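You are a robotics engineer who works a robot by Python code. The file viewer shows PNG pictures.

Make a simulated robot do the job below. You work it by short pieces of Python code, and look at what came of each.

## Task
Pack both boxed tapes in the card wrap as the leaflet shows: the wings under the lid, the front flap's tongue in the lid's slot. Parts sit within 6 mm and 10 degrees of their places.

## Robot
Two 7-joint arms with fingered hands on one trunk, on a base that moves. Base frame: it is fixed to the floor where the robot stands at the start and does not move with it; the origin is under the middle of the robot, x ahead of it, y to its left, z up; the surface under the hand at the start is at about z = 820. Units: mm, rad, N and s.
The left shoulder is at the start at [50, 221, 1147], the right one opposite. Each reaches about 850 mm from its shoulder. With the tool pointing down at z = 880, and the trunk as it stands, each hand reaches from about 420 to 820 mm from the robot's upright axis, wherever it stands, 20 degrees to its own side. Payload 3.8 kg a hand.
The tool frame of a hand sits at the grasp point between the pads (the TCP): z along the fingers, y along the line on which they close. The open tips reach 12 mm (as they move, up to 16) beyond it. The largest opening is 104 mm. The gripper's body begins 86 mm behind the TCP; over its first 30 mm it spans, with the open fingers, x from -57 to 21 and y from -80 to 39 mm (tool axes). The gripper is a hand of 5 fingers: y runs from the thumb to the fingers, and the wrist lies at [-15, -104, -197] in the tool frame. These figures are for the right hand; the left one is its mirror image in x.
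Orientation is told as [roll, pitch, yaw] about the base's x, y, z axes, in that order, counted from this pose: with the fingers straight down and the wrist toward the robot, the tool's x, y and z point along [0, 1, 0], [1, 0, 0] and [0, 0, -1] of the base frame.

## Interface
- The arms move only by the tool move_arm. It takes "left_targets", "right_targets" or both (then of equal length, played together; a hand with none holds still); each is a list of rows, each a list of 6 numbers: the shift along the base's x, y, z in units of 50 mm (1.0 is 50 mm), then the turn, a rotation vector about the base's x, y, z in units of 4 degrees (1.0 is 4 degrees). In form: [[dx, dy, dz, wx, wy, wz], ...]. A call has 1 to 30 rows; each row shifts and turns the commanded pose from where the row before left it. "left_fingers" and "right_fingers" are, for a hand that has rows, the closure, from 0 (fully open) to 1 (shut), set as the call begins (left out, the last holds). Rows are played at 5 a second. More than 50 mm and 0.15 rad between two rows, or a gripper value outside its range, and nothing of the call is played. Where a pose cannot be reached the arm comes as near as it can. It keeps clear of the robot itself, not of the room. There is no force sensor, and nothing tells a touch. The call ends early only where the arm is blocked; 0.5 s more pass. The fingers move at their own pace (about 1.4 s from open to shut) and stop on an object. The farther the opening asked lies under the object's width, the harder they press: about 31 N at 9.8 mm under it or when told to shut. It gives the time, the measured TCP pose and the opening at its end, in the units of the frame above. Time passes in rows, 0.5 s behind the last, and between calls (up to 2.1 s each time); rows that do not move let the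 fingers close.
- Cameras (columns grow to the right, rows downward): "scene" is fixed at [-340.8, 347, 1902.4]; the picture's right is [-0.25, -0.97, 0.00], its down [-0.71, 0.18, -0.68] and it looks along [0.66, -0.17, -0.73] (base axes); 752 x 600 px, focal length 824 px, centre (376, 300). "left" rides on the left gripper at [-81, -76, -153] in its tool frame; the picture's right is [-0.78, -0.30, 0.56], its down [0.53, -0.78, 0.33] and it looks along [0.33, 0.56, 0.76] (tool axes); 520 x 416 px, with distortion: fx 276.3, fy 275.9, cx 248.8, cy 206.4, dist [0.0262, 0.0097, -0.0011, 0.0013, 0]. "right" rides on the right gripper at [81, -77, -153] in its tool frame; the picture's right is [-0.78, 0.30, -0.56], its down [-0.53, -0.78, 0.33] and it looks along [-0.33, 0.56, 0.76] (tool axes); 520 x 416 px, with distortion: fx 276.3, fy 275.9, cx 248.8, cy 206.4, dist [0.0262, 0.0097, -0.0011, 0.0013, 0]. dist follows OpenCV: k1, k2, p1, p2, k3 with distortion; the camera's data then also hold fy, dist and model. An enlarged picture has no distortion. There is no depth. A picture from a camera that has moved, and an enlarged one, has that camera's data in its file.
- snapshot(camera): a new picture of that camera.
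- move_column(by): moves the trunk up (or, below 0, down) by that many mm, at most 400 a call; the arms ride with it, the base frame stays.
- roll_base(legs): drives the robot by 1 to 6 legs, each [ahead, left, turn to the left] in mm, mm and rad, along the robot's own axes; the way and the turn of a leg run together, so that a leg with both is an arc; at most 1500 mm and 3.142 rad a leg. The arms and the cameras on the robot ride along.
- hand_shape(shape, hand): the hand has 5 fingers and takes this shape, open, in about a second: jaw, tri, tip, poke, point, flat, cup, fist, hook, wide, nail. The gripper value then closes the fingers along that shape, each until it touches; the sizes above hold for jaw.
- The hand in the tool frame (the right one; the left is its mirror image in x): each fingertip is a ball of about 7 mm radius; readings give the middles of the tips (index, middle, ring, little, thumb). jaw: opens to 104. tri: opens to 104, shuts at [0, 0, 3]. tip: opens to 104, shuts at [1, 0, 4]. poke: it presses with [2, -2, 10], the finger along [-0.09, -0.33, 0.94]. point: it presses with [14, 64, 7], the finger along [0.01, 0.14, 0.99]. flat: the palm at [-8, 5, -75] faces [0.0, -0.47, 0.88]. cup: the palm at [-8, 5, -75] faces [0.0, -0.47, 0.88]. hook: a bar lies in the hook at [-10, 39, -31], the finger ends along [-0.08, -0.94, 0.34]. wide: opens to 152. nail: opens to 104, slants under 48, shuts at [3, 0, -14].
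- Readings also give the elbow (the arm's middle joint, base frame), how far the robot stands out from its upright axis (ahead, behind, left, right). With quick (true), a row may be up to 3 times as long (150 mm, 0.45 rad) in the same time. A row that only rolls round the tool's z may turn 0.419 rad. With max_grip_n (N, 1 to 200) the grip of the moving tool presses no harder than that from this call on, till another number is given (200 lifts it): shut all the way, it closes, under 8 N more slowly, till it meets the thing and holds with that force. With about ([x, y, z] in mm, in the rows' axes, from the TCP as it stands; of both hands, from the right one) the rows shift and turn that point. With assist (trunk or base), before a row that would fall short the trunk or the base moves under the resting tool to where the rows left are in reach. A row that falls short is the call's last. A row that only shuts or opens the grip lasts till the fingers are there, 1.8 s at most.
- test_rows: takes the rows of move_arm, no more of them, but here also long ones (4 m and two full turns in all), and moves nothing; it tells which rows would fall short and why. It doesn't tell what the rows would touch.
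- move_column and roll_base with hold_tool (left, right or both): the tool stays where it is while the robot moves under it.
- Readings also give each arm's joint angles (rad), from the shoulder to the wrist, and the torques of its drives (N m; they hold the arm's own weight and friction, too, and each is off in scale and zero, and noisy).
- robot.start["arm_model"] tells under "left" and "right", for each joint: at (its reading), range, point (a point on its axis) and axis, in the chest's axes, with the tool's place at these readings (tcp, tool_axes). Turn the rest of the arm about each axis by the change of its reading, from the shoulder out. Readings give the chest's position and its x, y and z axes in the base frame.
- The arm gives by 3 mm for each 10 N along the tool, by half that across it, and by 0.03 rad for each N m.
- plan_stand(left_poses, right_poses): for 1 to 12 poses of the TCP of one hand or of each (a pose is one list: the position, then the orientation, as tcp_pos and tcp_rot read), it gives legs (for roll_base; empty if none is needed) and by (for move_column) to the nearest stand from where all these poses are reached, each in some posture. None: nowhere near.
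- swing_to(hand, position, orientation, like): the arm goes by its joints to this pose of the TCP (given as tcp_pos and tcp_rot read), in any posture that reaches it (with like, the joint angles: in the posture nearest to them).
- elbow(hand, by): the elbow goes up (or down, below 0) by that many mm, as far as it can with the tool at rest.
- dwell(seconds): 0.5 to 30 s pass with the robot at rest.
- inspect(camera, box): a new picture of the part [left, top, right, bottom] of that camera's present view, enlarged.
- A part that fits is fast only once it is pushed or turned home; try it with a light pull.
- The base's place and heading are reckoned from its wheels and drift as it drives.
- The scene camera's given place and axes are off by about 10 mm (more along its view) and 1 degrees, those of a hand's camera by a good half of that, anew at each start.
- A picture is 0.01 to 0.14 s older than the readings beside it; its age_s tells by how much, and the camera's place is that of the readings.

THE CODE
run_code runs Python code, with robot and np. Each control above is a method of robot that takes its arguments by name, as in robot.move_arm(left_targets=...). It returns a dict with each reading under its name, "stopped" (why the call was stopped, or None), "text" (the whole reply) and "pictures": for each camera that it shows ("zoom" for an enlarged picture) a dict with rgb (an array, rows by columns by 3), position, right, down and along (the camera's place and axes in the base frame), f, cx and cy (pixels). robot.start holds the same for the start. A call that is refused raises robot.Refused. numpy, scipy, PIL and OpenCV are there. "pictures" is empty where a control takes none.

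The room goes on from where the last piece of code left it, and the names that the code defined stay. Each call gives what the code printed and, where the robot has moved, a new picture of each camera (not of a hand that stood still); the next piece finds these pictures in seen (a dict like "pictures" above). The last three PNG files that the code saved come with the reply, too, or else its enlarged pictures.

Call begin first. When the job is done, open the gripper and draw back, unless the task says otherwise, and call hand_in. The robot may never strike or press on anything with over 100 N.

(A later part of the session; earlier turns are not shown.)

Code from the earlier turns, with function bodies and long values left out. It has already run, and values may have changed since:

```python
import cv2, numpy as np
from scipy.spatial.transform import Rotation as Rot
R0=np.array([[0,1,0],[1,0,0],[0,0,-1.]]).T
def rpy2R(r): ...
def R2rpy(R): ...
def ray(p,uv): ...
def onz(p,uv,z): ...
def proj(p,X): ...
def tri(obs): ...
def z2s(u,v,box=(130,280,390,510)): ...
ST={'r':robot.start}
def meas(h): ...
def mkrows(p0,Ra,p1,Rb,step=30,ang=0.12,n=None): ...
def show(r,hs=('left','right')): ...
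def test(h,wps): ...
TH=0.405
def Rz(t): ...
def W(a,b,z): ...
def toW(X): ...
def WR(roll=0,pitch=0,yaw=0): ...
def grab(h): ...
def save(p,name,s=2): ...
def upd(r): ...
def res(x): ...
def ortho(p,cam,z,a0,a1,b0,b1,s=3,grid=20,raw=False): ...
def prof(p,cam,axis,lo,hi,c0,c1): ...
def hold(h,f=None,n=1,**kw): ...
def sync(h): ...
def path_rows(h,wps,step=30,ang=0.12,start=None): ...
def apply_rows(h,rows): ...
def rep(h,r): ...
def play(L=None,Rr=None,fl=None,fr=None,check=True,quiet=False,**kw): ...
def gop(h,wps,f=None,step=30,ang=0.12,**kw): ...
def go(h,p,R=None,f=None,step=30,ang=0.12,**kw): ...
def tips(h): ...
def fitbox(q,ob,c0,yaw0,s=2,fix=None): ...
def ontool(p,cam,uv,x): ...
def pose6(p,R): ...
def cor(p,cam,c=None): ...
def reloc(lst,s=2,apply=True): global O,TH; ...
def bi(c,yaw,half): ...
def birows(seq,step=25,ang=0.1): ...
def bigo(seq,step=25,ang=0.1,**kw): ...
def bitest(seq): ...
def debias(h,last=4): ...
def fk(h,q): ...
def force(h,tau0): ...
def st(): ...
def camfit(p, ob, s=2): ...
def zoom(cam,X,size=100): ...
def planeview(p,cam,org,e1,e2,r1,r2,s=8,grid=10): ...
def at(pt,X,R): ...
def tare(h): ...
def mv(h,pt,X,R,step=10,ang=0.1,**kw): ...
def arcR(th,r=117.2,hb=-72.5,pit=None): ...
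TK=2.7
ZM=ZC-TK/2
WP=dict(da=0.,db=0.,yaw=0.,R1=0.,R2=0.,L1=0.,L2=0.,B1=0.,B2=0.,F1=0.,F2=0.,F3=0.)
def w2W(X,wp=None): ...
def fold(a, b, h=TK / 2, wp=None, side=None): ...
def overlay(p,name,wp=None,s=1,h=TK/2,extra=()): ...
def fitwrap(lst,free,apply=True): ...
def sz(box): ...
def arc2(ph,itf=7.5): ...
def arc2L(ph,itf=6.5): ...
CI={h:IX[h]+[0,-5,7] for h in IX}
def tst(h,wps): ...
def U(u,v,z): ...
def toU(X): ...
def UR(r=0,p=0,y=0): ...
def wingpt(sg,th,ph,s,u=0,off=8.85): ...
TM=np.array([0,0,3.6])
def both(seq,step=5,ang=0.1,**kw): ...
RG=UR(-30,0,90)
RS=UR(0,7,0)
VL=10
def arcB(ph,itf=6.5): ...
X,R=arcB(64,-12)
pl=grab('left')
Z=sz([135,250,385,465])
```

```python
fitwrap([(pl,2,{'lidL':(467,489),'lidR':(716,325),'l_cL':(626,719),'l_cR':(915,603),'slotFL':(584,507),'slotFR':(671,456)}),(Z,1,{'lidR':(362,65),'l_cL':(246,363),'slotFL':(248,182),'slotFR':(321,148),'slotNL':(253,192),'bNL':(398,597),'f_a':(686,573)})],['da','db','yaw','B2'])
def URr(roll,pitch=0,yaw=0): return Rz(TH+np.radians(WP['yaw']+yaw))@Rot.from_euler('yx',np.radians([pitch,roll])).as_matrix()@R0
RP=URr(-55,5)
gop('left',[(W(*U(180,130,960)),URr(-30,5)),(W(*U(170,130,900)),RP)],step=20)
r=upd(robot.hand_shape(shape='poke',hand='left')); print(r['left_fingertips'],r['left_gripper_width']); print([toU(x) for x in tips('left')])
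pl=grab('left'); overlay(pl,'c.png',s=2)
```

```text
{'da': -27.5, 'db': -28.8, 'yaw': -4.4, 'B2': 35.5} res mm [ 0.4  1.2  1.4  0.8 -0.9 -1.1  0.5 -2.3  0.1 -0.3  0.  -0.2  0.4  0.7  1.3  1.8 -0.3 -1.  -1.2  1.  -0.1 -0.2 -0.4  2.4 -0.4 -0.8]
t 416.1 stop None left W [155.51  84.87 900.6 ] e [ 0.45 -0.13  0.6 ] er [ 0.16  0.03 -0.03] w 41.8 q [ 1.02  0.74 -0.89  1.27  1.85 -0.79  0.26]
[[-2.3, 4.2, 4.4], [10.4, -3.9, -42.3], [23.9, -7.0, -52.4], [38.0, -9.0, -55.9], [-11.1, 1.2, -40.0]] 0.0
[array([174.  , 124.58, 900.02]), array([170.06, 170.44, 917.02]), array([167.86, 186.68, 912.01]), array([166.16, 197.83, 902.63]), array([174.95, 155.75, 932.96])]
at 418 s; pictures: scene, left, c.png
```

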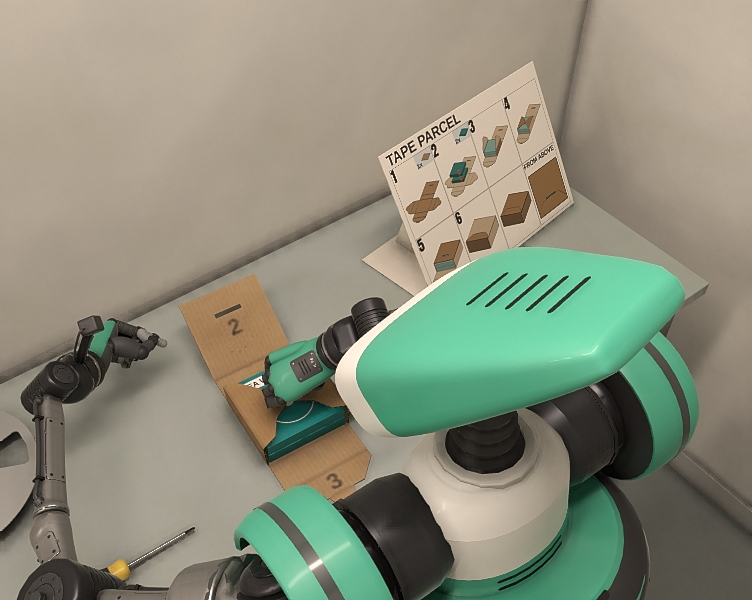

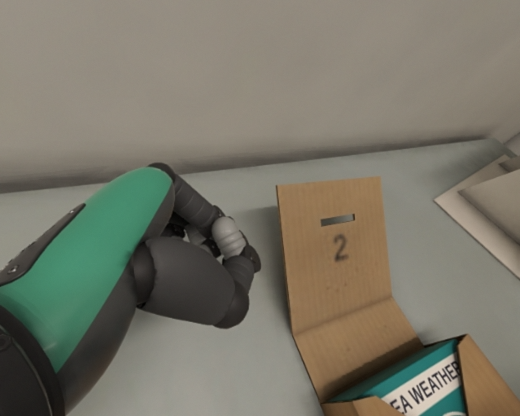

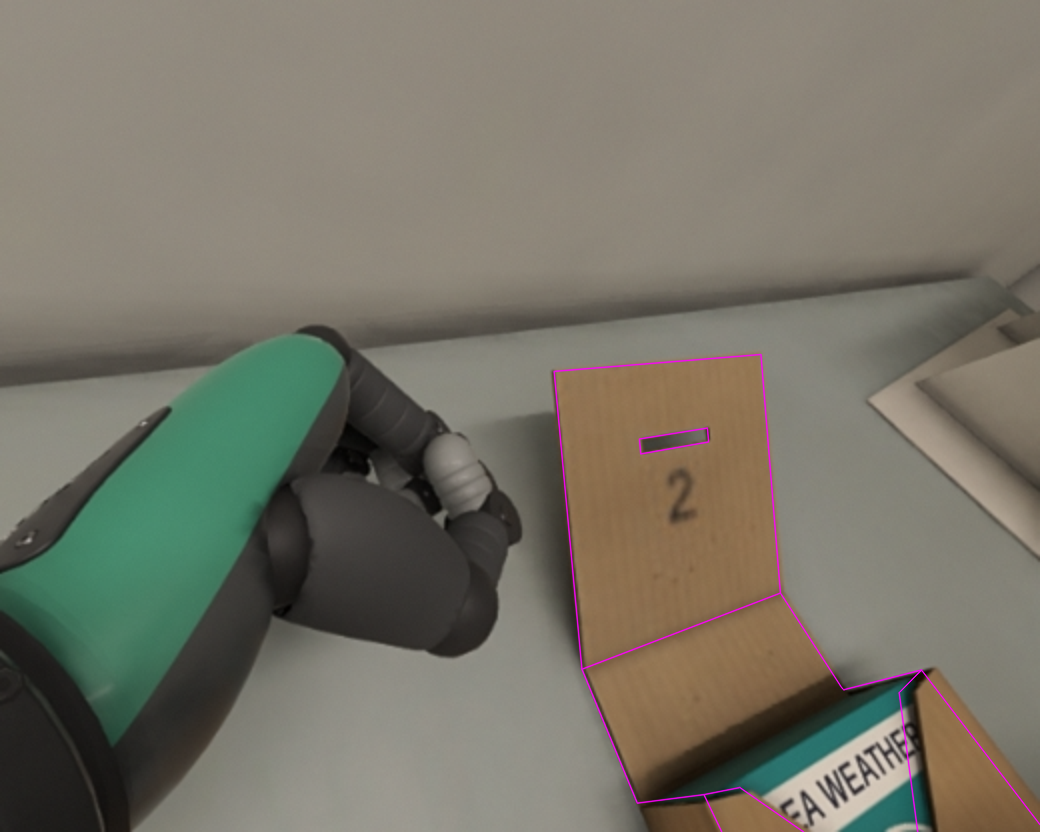

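```python
RG2=UR(-52,0,90)
tst('right',[at(TM,U(-14,0,869),RG2)])
tare('right'); mv('right',TM,U(-4,0,869),RG,step=2); mv('right',TM,U(-14,0,869),RG2,step=2,ang=0.05)
print([toU(x) for x in tips('right')[[0,4]]])
PK={'left':np.array([-2.3,4.2,4.4]),'right':np.array([2.3,4.2,4.4])}
def lidpt(th,ph,s,v,off=8.5):
    t=np.radians(th); ps=np.radians(th+ph)
    return U(70.75+51.4*np.cos(t)+s*np.cos(ps)+off*np.sin(ps),v,ZM+51.4*np.sin(t)+s*np.sin(ps)-off*np.cos(ps))
RP=URr(-58,8)
gop('left',[at(PK['left'],lidpt(0,35.5,88,100,off=20),RP),at(PK['left'],lidpt(0,35.5,88,59,off=20),RP)],step=8); tare('left')
print(toU(tips('left')[0]))
zoom('scene',lidpt(0,35,80,80),140); zoom('right',U(0,0,870),200);
```

```text
every row is in reach
right [-28.31 -31.4  869.  ] e [1.16 0.33 5.88] F [-3.64 -1.74  6.39] ix [-0.3, 18.0, 2.6] th [-1.8, -17.7, 1.7] w 26.3
right [-38.28 -30.64 869.  ] e [ 3.48 -0.53  4.98] F [-9.8  -1.2   3.81] ix [-0.8, 18.4, 3.0] th [-2.2, -20.2, 2.8] w 26.0
[array([-10.47,  18.15, 875.19]), array([ -9.76, -20.46, 876.04])]
t 424.4 stop None left W [183.9   16.42 857.4 ] e [ 2.05 -0.76  0.76] er [ 0.54 -0.1   0.17] w 0.0 q [ 1.07  0.47 -0.91  0.95  1.89 -0.8   0.09]
[204.09  60.47 857.53]
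at 424 s; pictures: scene, right, left, 700_zoom.png, 702_zoom.png
```

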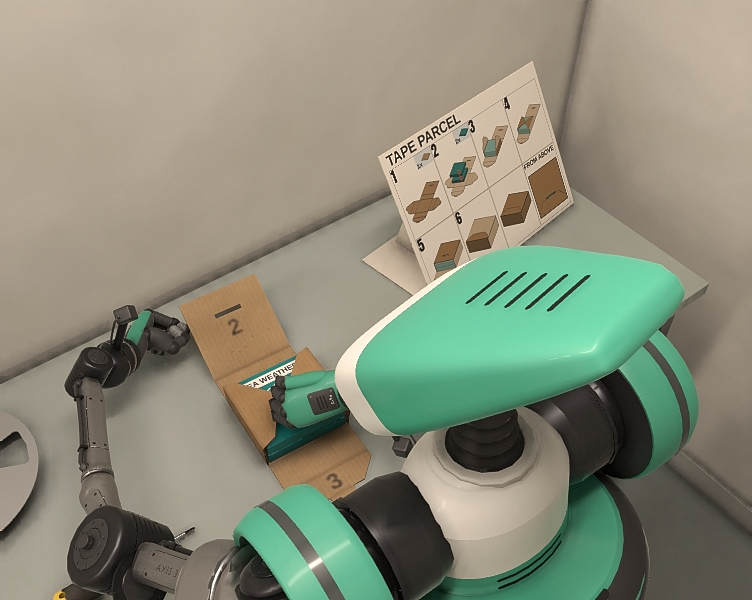

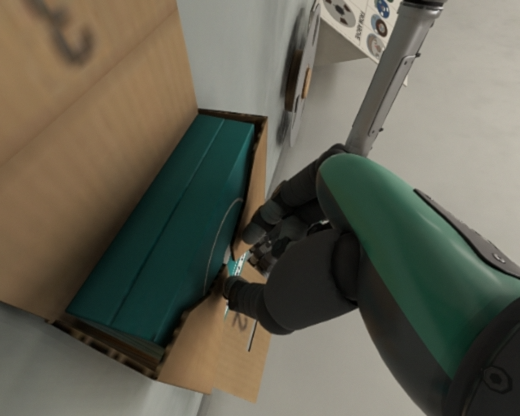

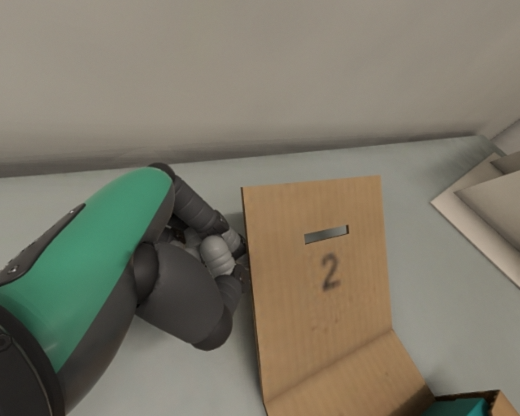

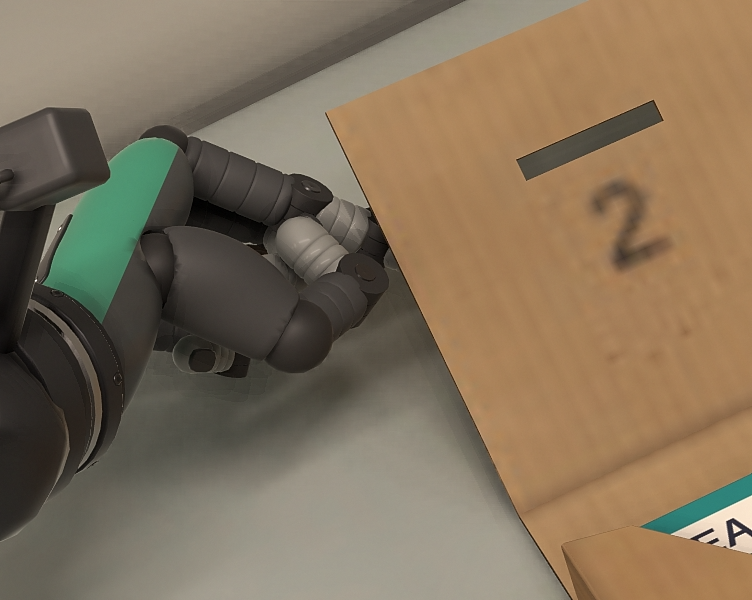

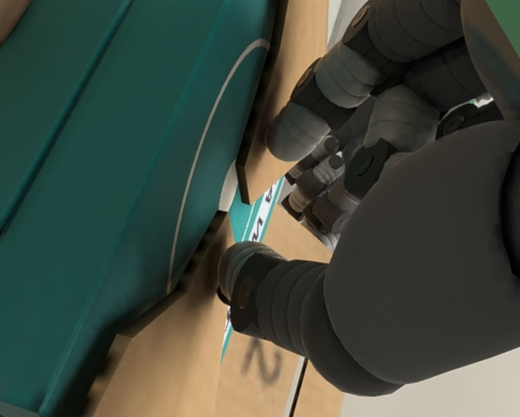

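```python
for th,ph,s in((0,52,82),(15,57,75),(30,56,62),(45,53,46),(58,49,32)):
    mv('left',PK['left'],lidpt(th,ph,s,58,off=10),RP,step=5)
WP.update(B1=58,B2=49); pl=grab('left'); overlay(pl,'c.png',s=2,h=-TK/2); Z=sz([135,250,385,465]); overlay(Z,'b.png')
```

```text
left [160.08  12.41 879.61] e [ 0.53  1.59 -1.38] F [ 1.59 -0.14 -0.61] ix [-1.9, 0.5, 2.7] th [-5.5, -3.5, -41.3] w 0.0
left [132.73  14.49 902.69] e [ 0.72 -0.52  0.24] F [ 1.02  1.64 -0.08] ix [-2.2, -0.1, 2.9] th [-5.5, -3.5, -41.3] w 0.0
left [109.27  16.28 908.  ] e [-0.16 -1.58  1.43] F [-0.9   2.6  -1.26] ix [-2.2, -0.1, 2.9] th [-5.5, -3.5, -41.3] w 0.0
left [ 90.36  17.72 904.44] e [ 1.13 -0.02  1.69] F [-0.37  2.32 -2.37] ix [-2.2, -0.1, 2.9] th [-5.5, -3.5, -41.3] w 0.0
left [ 78.    18.67 898.27] e [1.03 0.62 2.47] F [ 0.06  2.64 -3.2 ] ix [-3.2, -0.9, 2.8] th [-5.5, -3.5, -41.3] w 0.0
at 432 s; pictures: scene, left, c.png, b.png
```

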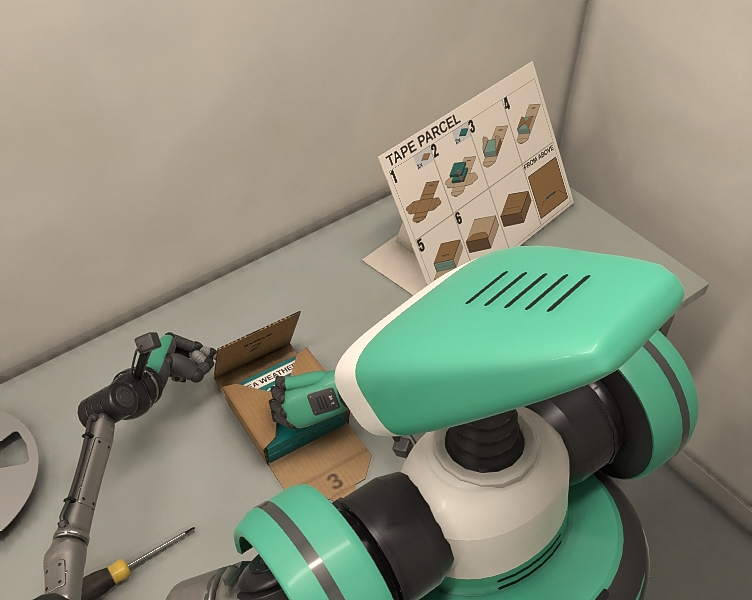

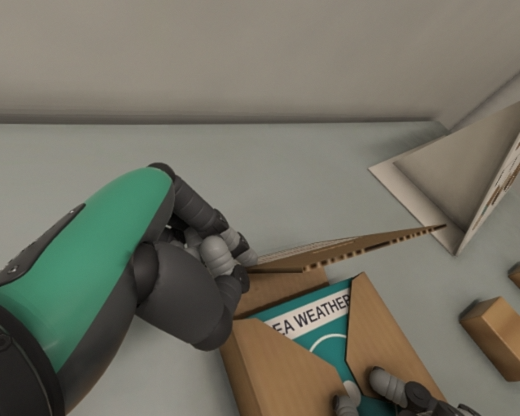

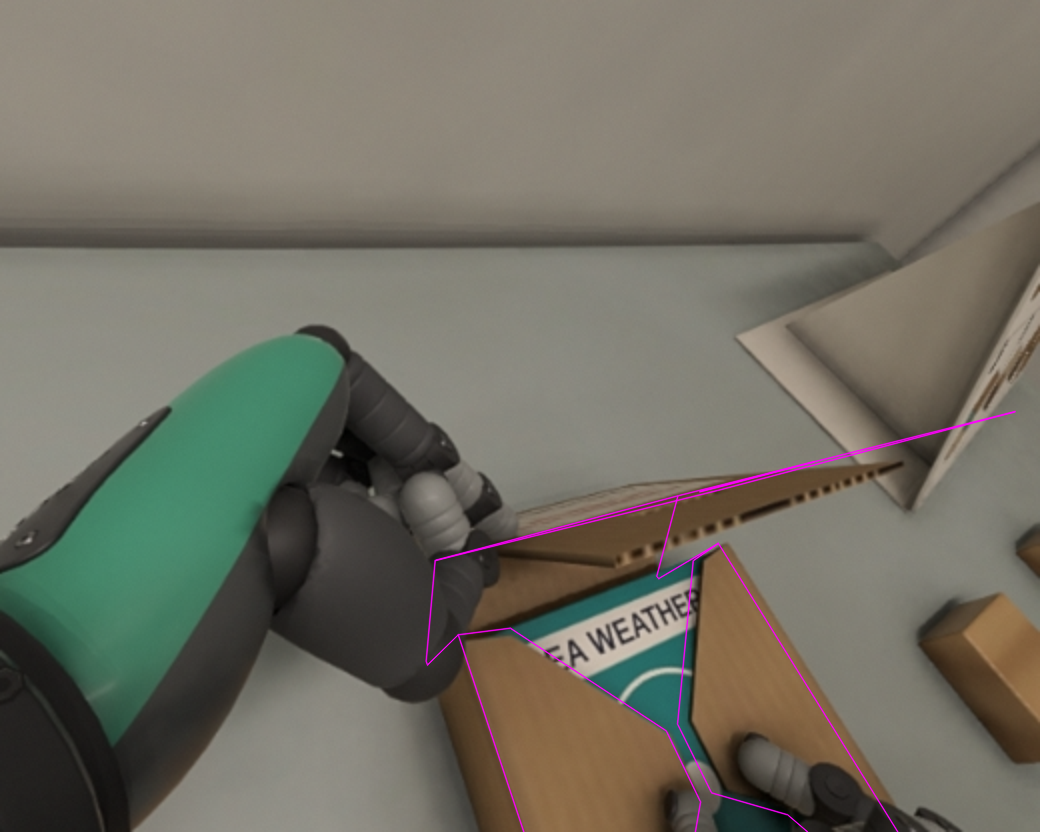

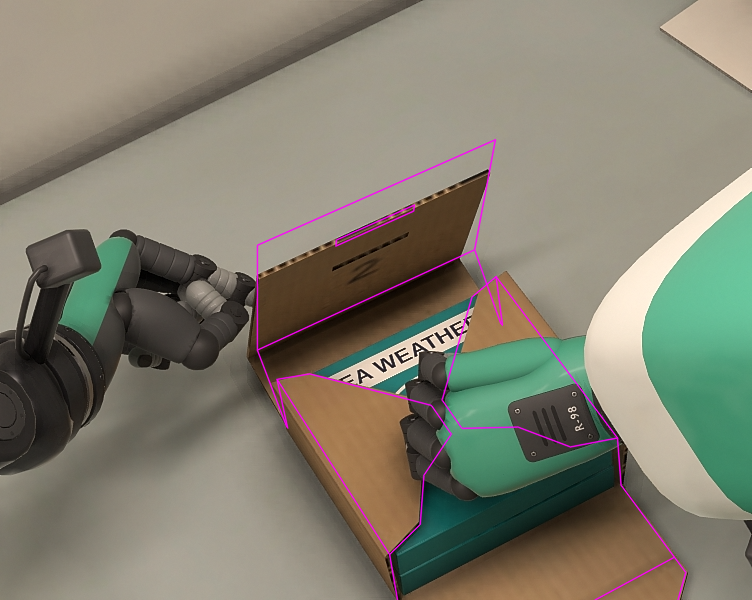

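```python
fitwrap([(Z,1,{'lidL':(261,278),'lidR':(488,173),'l_cL':(251,361),'l_cR':(459,259),'slotNL':(333,270),'slotNR':(408,236),'wR_cF-':(506,271),'wL_cF-':(273,380),'wL_f-':(387,556),'bNL':(398,597),'f_a':(686,573)}),(pl,2,{'lidL':(614,566),'lidR':(905,464),'wR_cF-':(727,544),'wR_b-':(694,719),'wL_b-':(663,731),'wL_a-':(507,626)})],['da','db','yaw','B1','B2','R1','R2','L1','L2'])
overlay(Z,'b.png'); print(toU(tips('left')[0]),toU(fold(125.3,0,0)),toU(fold(265,0,0)))
```

```text
{'da': -28.2, 'db': -28.5, 'yaw': -4.2, 'B1': 18.2, 'B2': 95.9, 'R1': 83.3, 'R2': 97.2, 'L1': 89.1, 'L2': 98.0} res mm [-0.1  1.7  3.   1.6 -2.8 -4.  -0.2 -2.1 -0.1  1.1  0.5  0.7  0.9  0.5  0.4  1.  -0.1  0.5  0.   3.1  0.  -0.5 -0.3 -3.3 -0.5 -1.3 -1.6 -1.2 -0.  -0.1  0.3
  1.   1.6  2.1]
[ 95.25  59.57 902.67] [119.53   2.9  837.2 ] [ 62.44   2.9  964.7 ]
at 432 s; pictures: b.png
```

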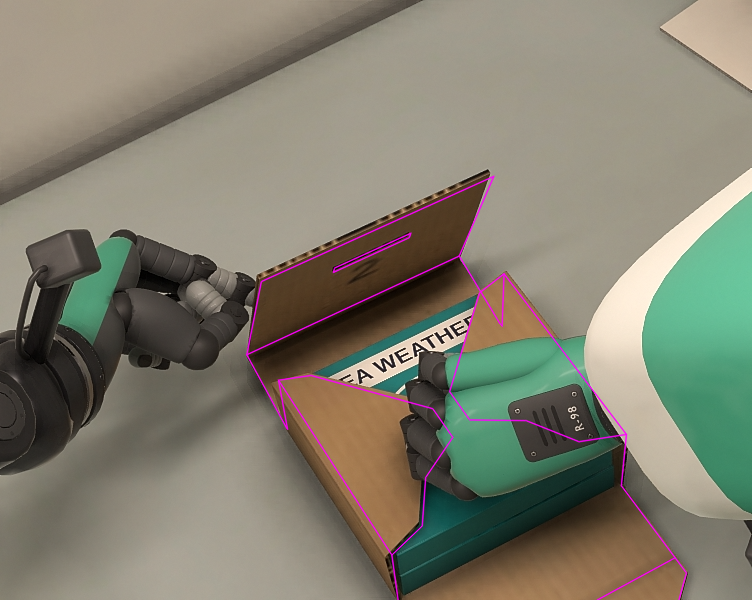

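```python
gop('left',[at(PK['left'],lidpt(8,80,70,58,off=10),RP),at(PK['left'],lidpt(0,66,68,58,off=16),RP),at(PK['left'],lidpt(0,66,40,58,off=18),RP)],step=5)
WP.update(B1=0,B2=68); Z=sz([135,250,385,465]); overlay(Z,'b.png')
for th,ph,s in((0,72,36),(12,77,38),(25,78,40),(38,78,42),(50,78,44)):
    mv('left',PK['left'],lidpt(th,ph,s,58,off=10),RP,step=4)
WP.update(B1=50,B2=78); pl=grab('left'); overlay(pl,'c.png',s=2,h=-TK/2); Z=sz([135,250,385,465]); overlay(Z,'a.png')
```

```text
t 436.8 stop None left W [130.5   20.32 853.9 ] e [-0.04 -0.54  2.86] er [ 0.47 -0.2   0.23] w 0.0 q [ 0.95  0.66 -0.95  1.29  1.85 -0.69  0.25]
left [121.62  16.07 852.3 ] e [1.29 0.72 2.33] F [-1.09  2.33  0.15] ix [-1.9, 1.3, 3.5] th [-5.5, -3.5, -41.3] w 0.0
left [110.55  16.88 869.66] e [-0.57 -0.37  1.38] F [-0.45  2.07 -0.97] ix [-1.9, 0.7, 2.5] th [-5.5, -3.5, -41.3] w 0.0
left [ 96.98  17.87 884.1 ] e [-0.55 -1.06  2.13] F [-1.76  3.26 -0.5 ] ix [-2.6, 1.9, 3.5] th [-5.5, -3.5, -41.3] w 0.0
left [ 80.78  19.05 894.93] e [ 1.4  -0.02  1.2 ] F [-2.29  3.36 -1.46] ix [-3.8, 0.6, 3.1] th [-5.5, -3.5, -41.3] w 0.0
left [ 63.57  20.31 901.35] e [-0.41  0.25  1.68] F [-2.02  3.72 -2.29] ix [-1.4, 0.4, 3.2] th [-5.5, -3.5, -41.3] w 0.0
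at 444 s; pictures: scene, left, b.png, c.png, a.png
```

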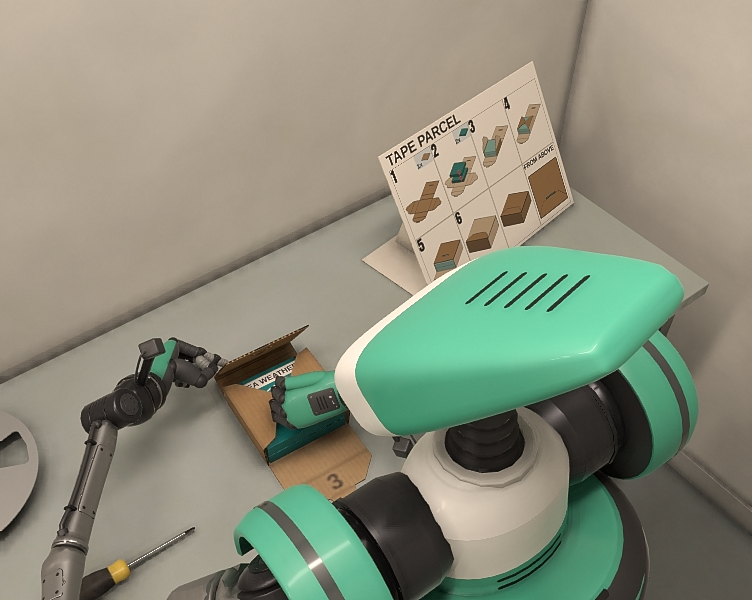

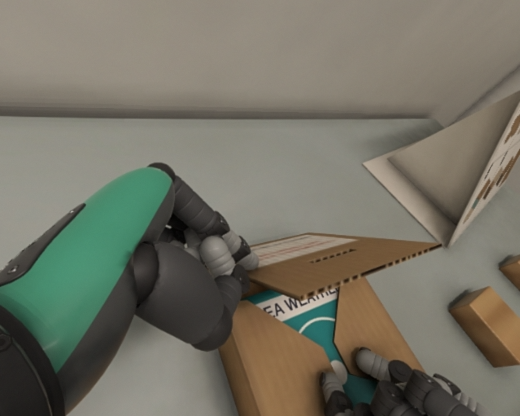

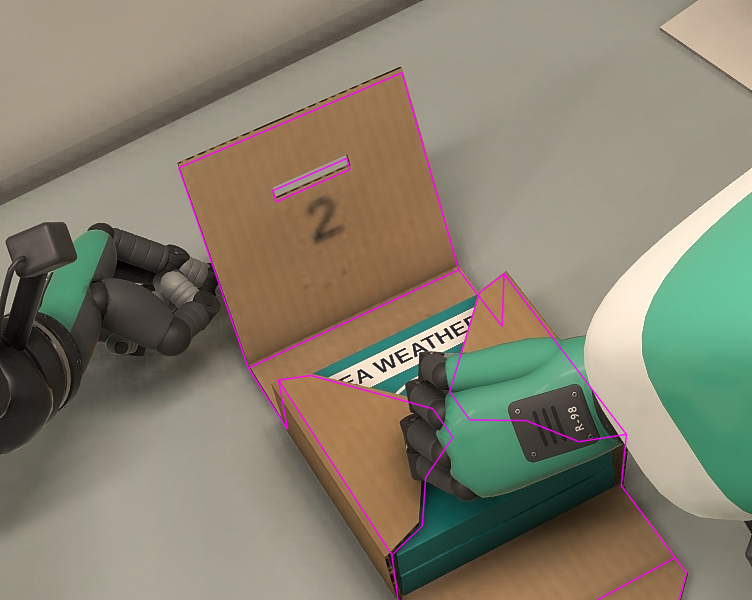

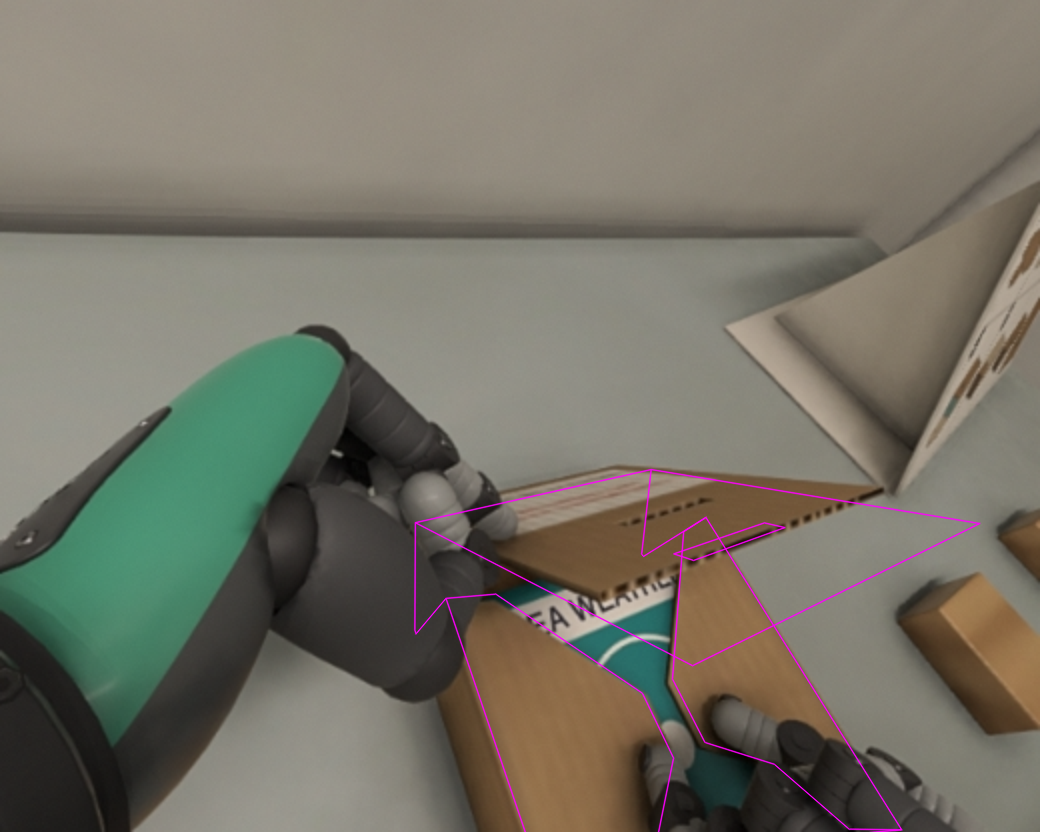

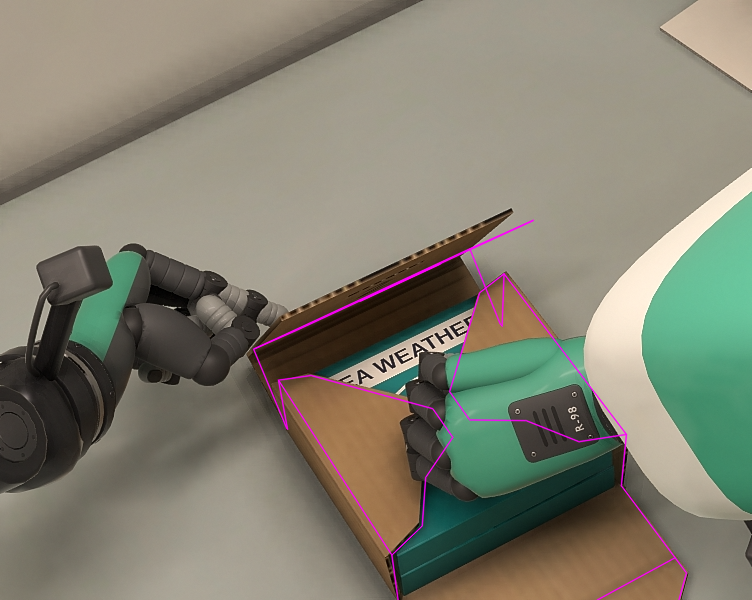

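```python
gop('left',[at(PK['left'],lidpt(12,85,64,58,off=10),RP),at(PK['left'],lidpt(0,70,62,58,off=20),RP)],step=5)
RP2=URr(-42,0,-25)
gop('left',[at(PK['left'],lidpt(0,70,50,60,off=24),RP2),at(PK['left'],lidpt(0,72,17,58,off=15),RP2)],step=5,ang=0.08); tare('left')
print([toU(x) for x in tips('left')])
WP.update(B1=0,B2=72); Z=sz([135,250,385,465]); overlay(Z,'b.png')
for th,ph,s in((0,82,15),(12,86,16),(24,88,17),(36,88,18)):
    mv('left',PK['left'],lidpt(th,ph,s,58,off=9),RP2,step=3)
WP.update(B1=36,B2=88); pl=grab('left'); overlay(pl,'c.png',s=2,h=-TK/2); Z=sz([135,250,385,465]); overlay(Z,'a.png')
```

```text
t 447.7 stop None left W [138.36  19.39 875.2 ] e [ 0.55 -0.94  1.96] er [ 0.48 -0.14  0.12] w 0.0 q [ 0.99  0.65 -0.94  1.29  1.82 -0.72  0.3 ]
t 450.7 stop None left W [119.4  22.3 837.7] e [0.29 0.04 3.29] er [ 0.22 -0.32  0.3 ] w 0.0 q [ 1.07  0.58 -1.    1.17  1.8  -0.91 -0.09]
[array([139.54,  60.64, 836.66]), array([151.74,  99.82, 867.5 ]), array([157.07, 117.36, 862.17]), array([160.55, 130.89, 859.57]), array([146.59,  86.76, 872.2 ])]
left [112.01  16.77 834.75] e [ 0.41 -1.39  3.22] F [ 0.27 -0.37 -1.11] ix [-1.8, 0.9, 3.0] th [-5.5, -3.5, -41.3] w 0.0
left [106.59  17.17 848.93] e [0.92 0.73 1.94] F [-1.67  0.15  1.02] ix [-1.6, -0.1, 3.5] th [-5.5, -3.5, -41.3] w 0.0
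left [ 98.58  17.75 861.19] e [-0.43 -0.68  2.58] F [-3.19  0.72 -0.13] ix [-1.6, 1.0, 3.2] th [-5.5, -3.5, -41.3] w 0.0
left [ 88.65  18.48 871.32] e [ 1.17 -0.05  3.15] F [-1.81  0.53 -0.66] ix [-2.0, 2.1, 3.9] th [-5.5, -3.5, -41.3] w 0.0
at 456 s; pictures: scene, left, b.png, c.png, a.png
```

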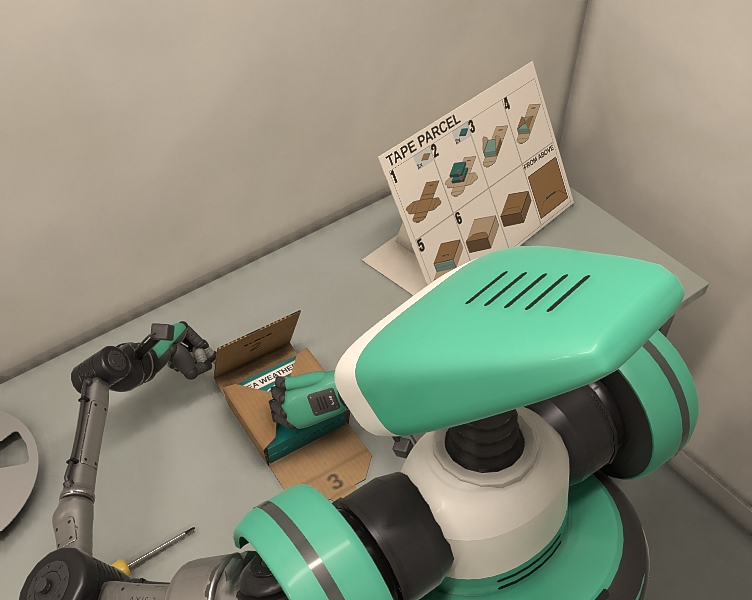

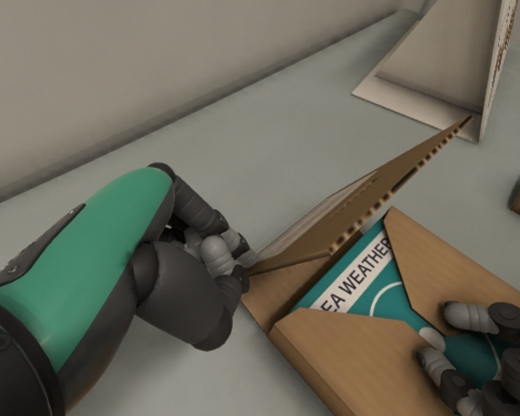

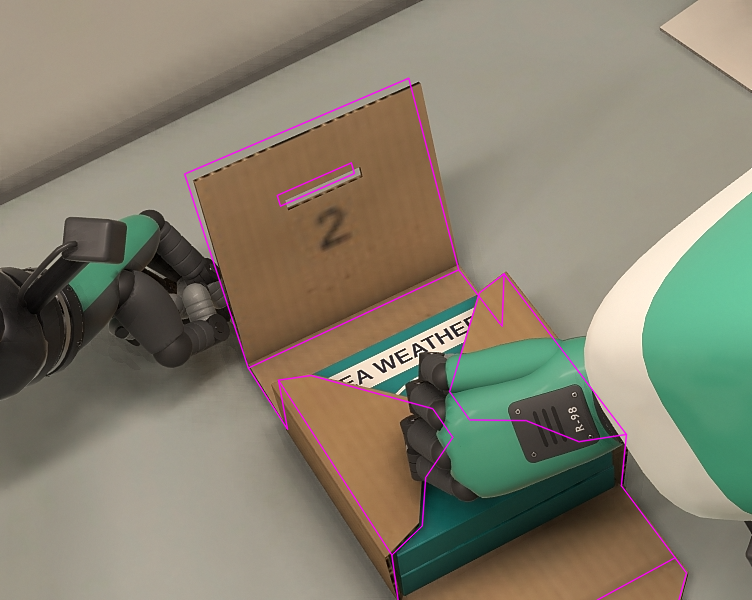

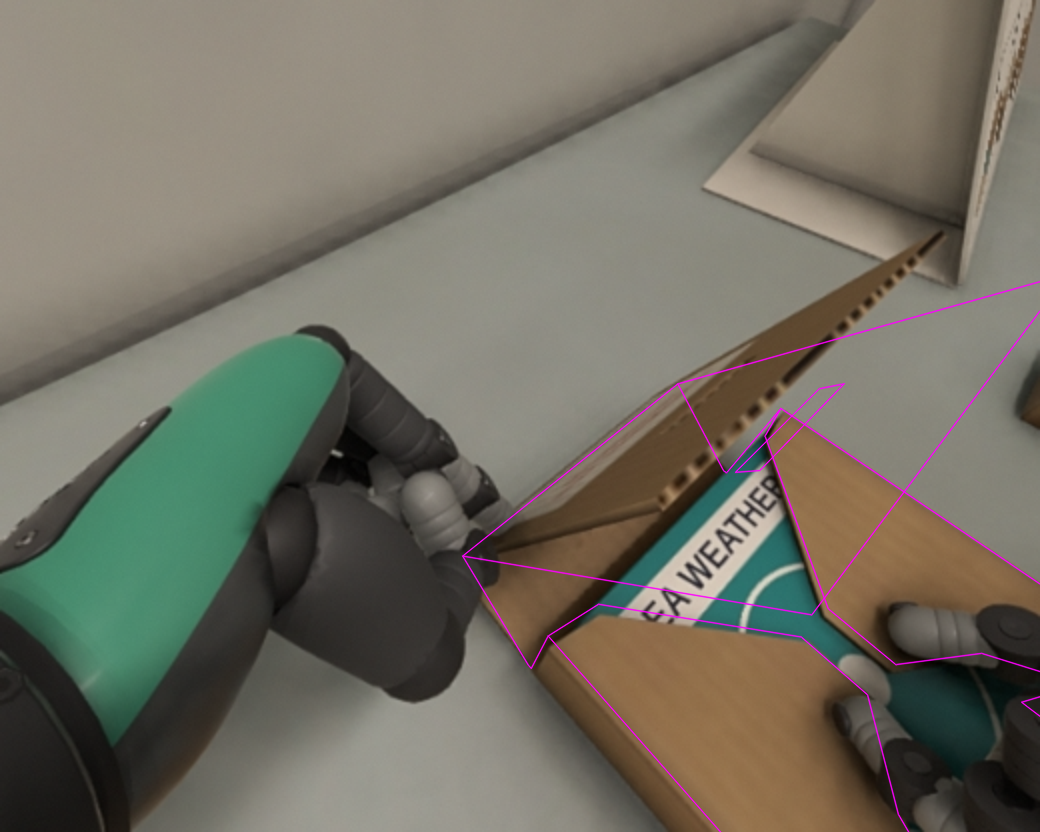

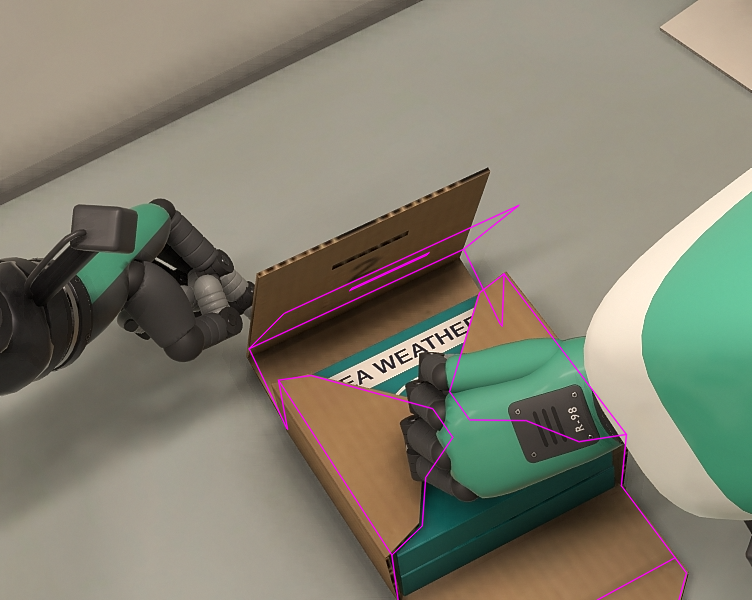

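```python
gop('left',[at(PK['left'],lidpt(5,80,38,58,off=12),RP2),at(PK['left'],lidpt(0,74,40,60,off=22),RP2),at(PK['left'],lidpt(0,74,55,125,off=15),RP2)],step=6)
def RLid(ps,rho=58): return UR(-rho,90-ps,0)
go('left',W(*lidpt(0,76,65,130,off=0)),RLid(76),step=15)
upd(robot.hand_shape(shape='tip',hand='left')); hold('left',0.65); print(ST['r']['left_fingertips'])
WP.update(B1=0,B2=76); pl=grab('left'); overlay(pl,'c.png',s=2); Z=sz([135,250,385,465]); overlay(Z,'a.png')
```

```text
t 460.9 stop None left W [132.82  87.95 873.4 ] e [-1.2  -0.4   1.78] er [ 0.19 -0.37  0.3 ] w 0.0 q [ 1.11  0.66 -0.93  1.1   1.87 -1.05 -0.17]
t 462.3 stop None left W [122.47  87.34 888.  ] e [ 0.5  -0.9   3.78] er [ 0.17 -0.15  0.12] w 0.0 q [ 0.98  0.84 -0.93  1.41  1.81 -0.79  0.54]
[[-0.5, 24.6, 4.9], [8.1, -4.3, -47.1], [25.2, -6.8, -55.2], [35.7, -8.3, -61.8], [0.0, -26.1, 3.1]]
at 465 s; pictures: scene, left, c.png, a.png
```

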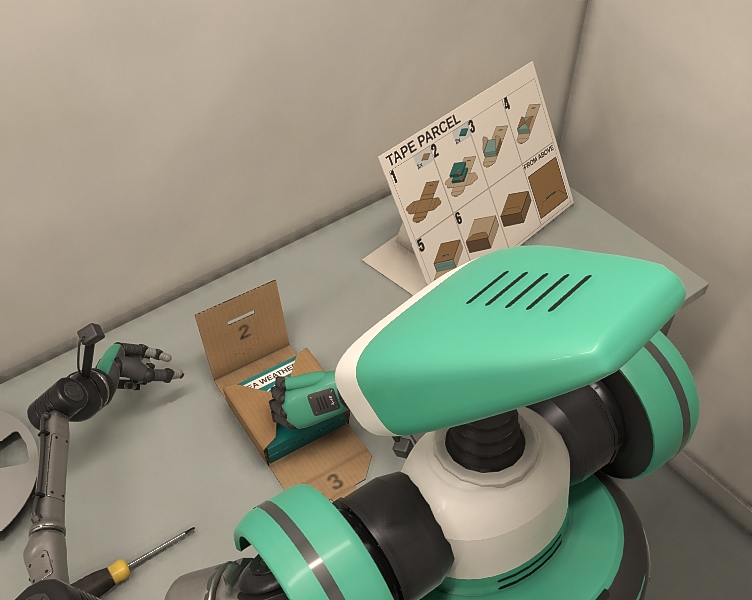

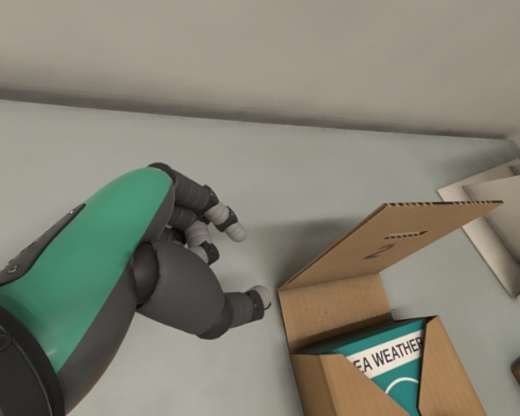

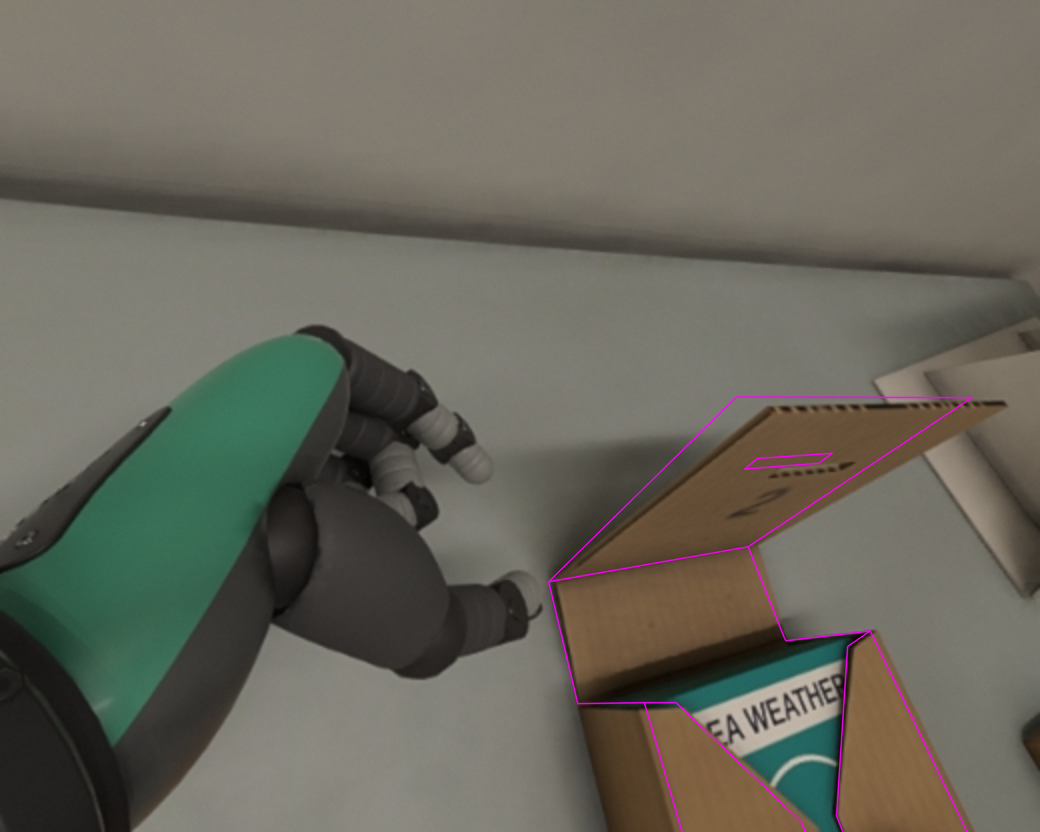

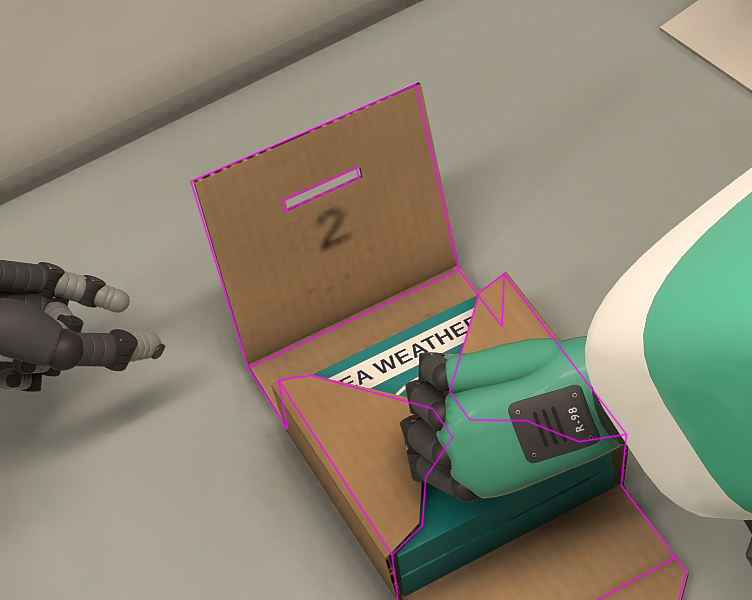

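```python
debias('left',3)
SP=50
gop('left',[at(TM,lidpt(0,77,SP,90,off=0),RLid(77)),at(TM,lidpt(0,77,SP,54,off=0),RLid(77))],step=8); tare('left')
r=hold('left',1.0,max_grip_n=12); r=hold('left',None,n=2); print(r['left_gripper_width'],r['left_fingertips'])
for th,ph in((12,72),(24,66),(38,59),(52,53)):
    mv('left',TM,lidpt(th,ph,SP,54,off=0),RLid(th+ph),step=4,ang=0.06)
WP.update(B1=52,B2=53); pl=grab('left'); overlay(pl,'c.png',s=2); Z=sz([135,250,385,465]); overlay(Z,'a.png')
```

```text
t 467.4 stop None left W [112.87  15.07 872.9 ] e [ 0.25 -0.71  1.17] er [-0.07  0.41 -0.1 ] w 33.9 q [ 1.01  0.76 -1.04  1.48  1.66 -0.66  0.72]
0.0 [[-3.1, 1.8, 4.4], [8.8, -4.0, -56.1], [25.4, -7.1, -62.9], [35.8, -6.9, -69.0], [-1.0, -9.7, 2.6]]
left [104.84  13.29 881.56] e [ 1.14  0.4  -1.86] F [0.6  0.17 3.02] ix [-1.5, 1.1, 4.0] th [-0.1, -9.6, 3.3] w 0.0
left [ 96.32  13.91 892.06] e [ 1.12 -0.88 -2.66] F [ 1.18 -0.17  3.94] ix [-1.5, 1.1, 4.0] th [-0.1, -9.6, 3.3] w 0.0
left [ 83.81  14.82 902.42] e [ 1.17 -0.24  0.18] F [-0.78  2.6   5.79] ix [-1.5, 1.1, 4.0] th [-0.1, -9.6, 3.3] w 0.0
left [ 68.14  15.96 909.95] e [1.02 1.16 0.11] F [-5.4   5.56  6.31] ix [-2.1, 3.1, 3.9] th [-0.1, -9.6, 3.3] w 0.0
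at 475 s; pictures: scene, left, c.png, a.png
```

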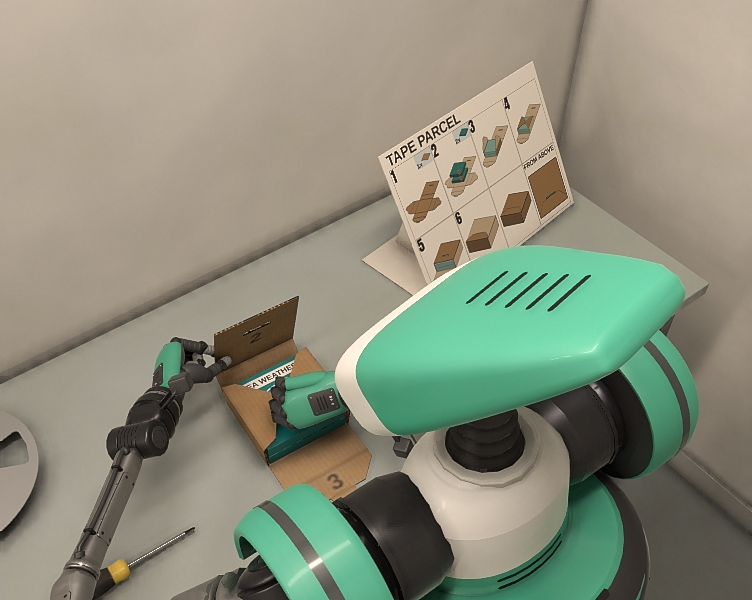

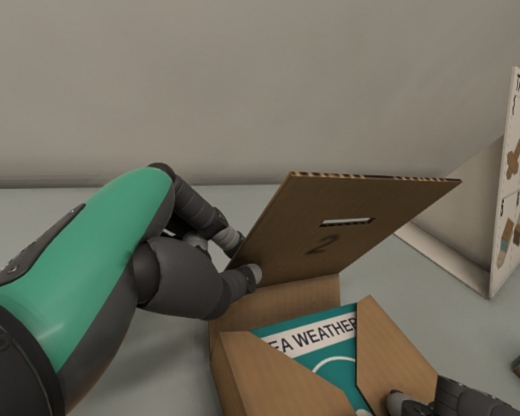

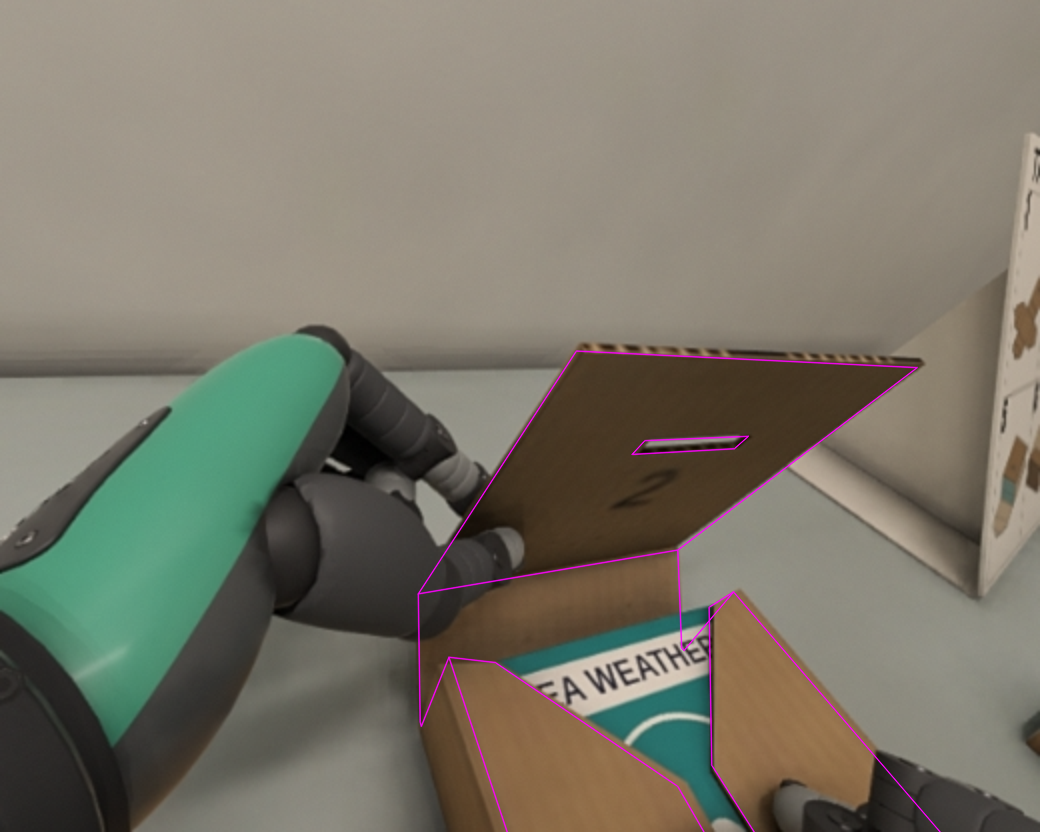

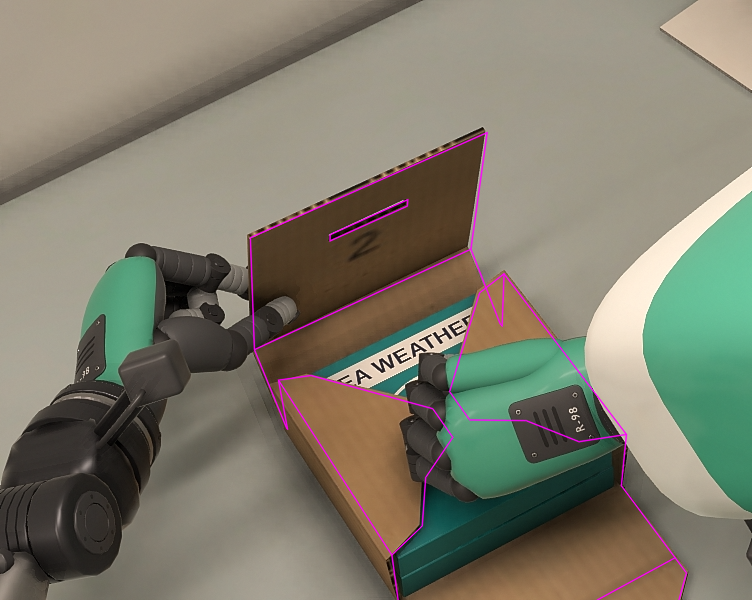

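```python
z=sz([135,250,385,465]); save(z,'a.png',1)
pl=grab('left'); save(pl,'b.png')
pr=grab('right'); save(pr,'c.png')
print(toU(tips('left')[0]) if False else tips('left'), tips('right'))
```

```text
[[ 71.65  15.57 912.4 ]
 [ 63.64  75.55 934.11]
 [ 67.21  89.66 924.8 ]
 [ 67.12 100.42 916.64]
 [ 59.86  17.99 907.84]] [[-35.46 -11.18 876.52]
 [-72.67 -30.75 914.57]
 [-70.27 -34.53 931.87]
 [-68.89 -35.77 944.33]
 [-37.58 -49.74 877.33]]
at 475 s; pictures: a.png, b.png, c.png
```

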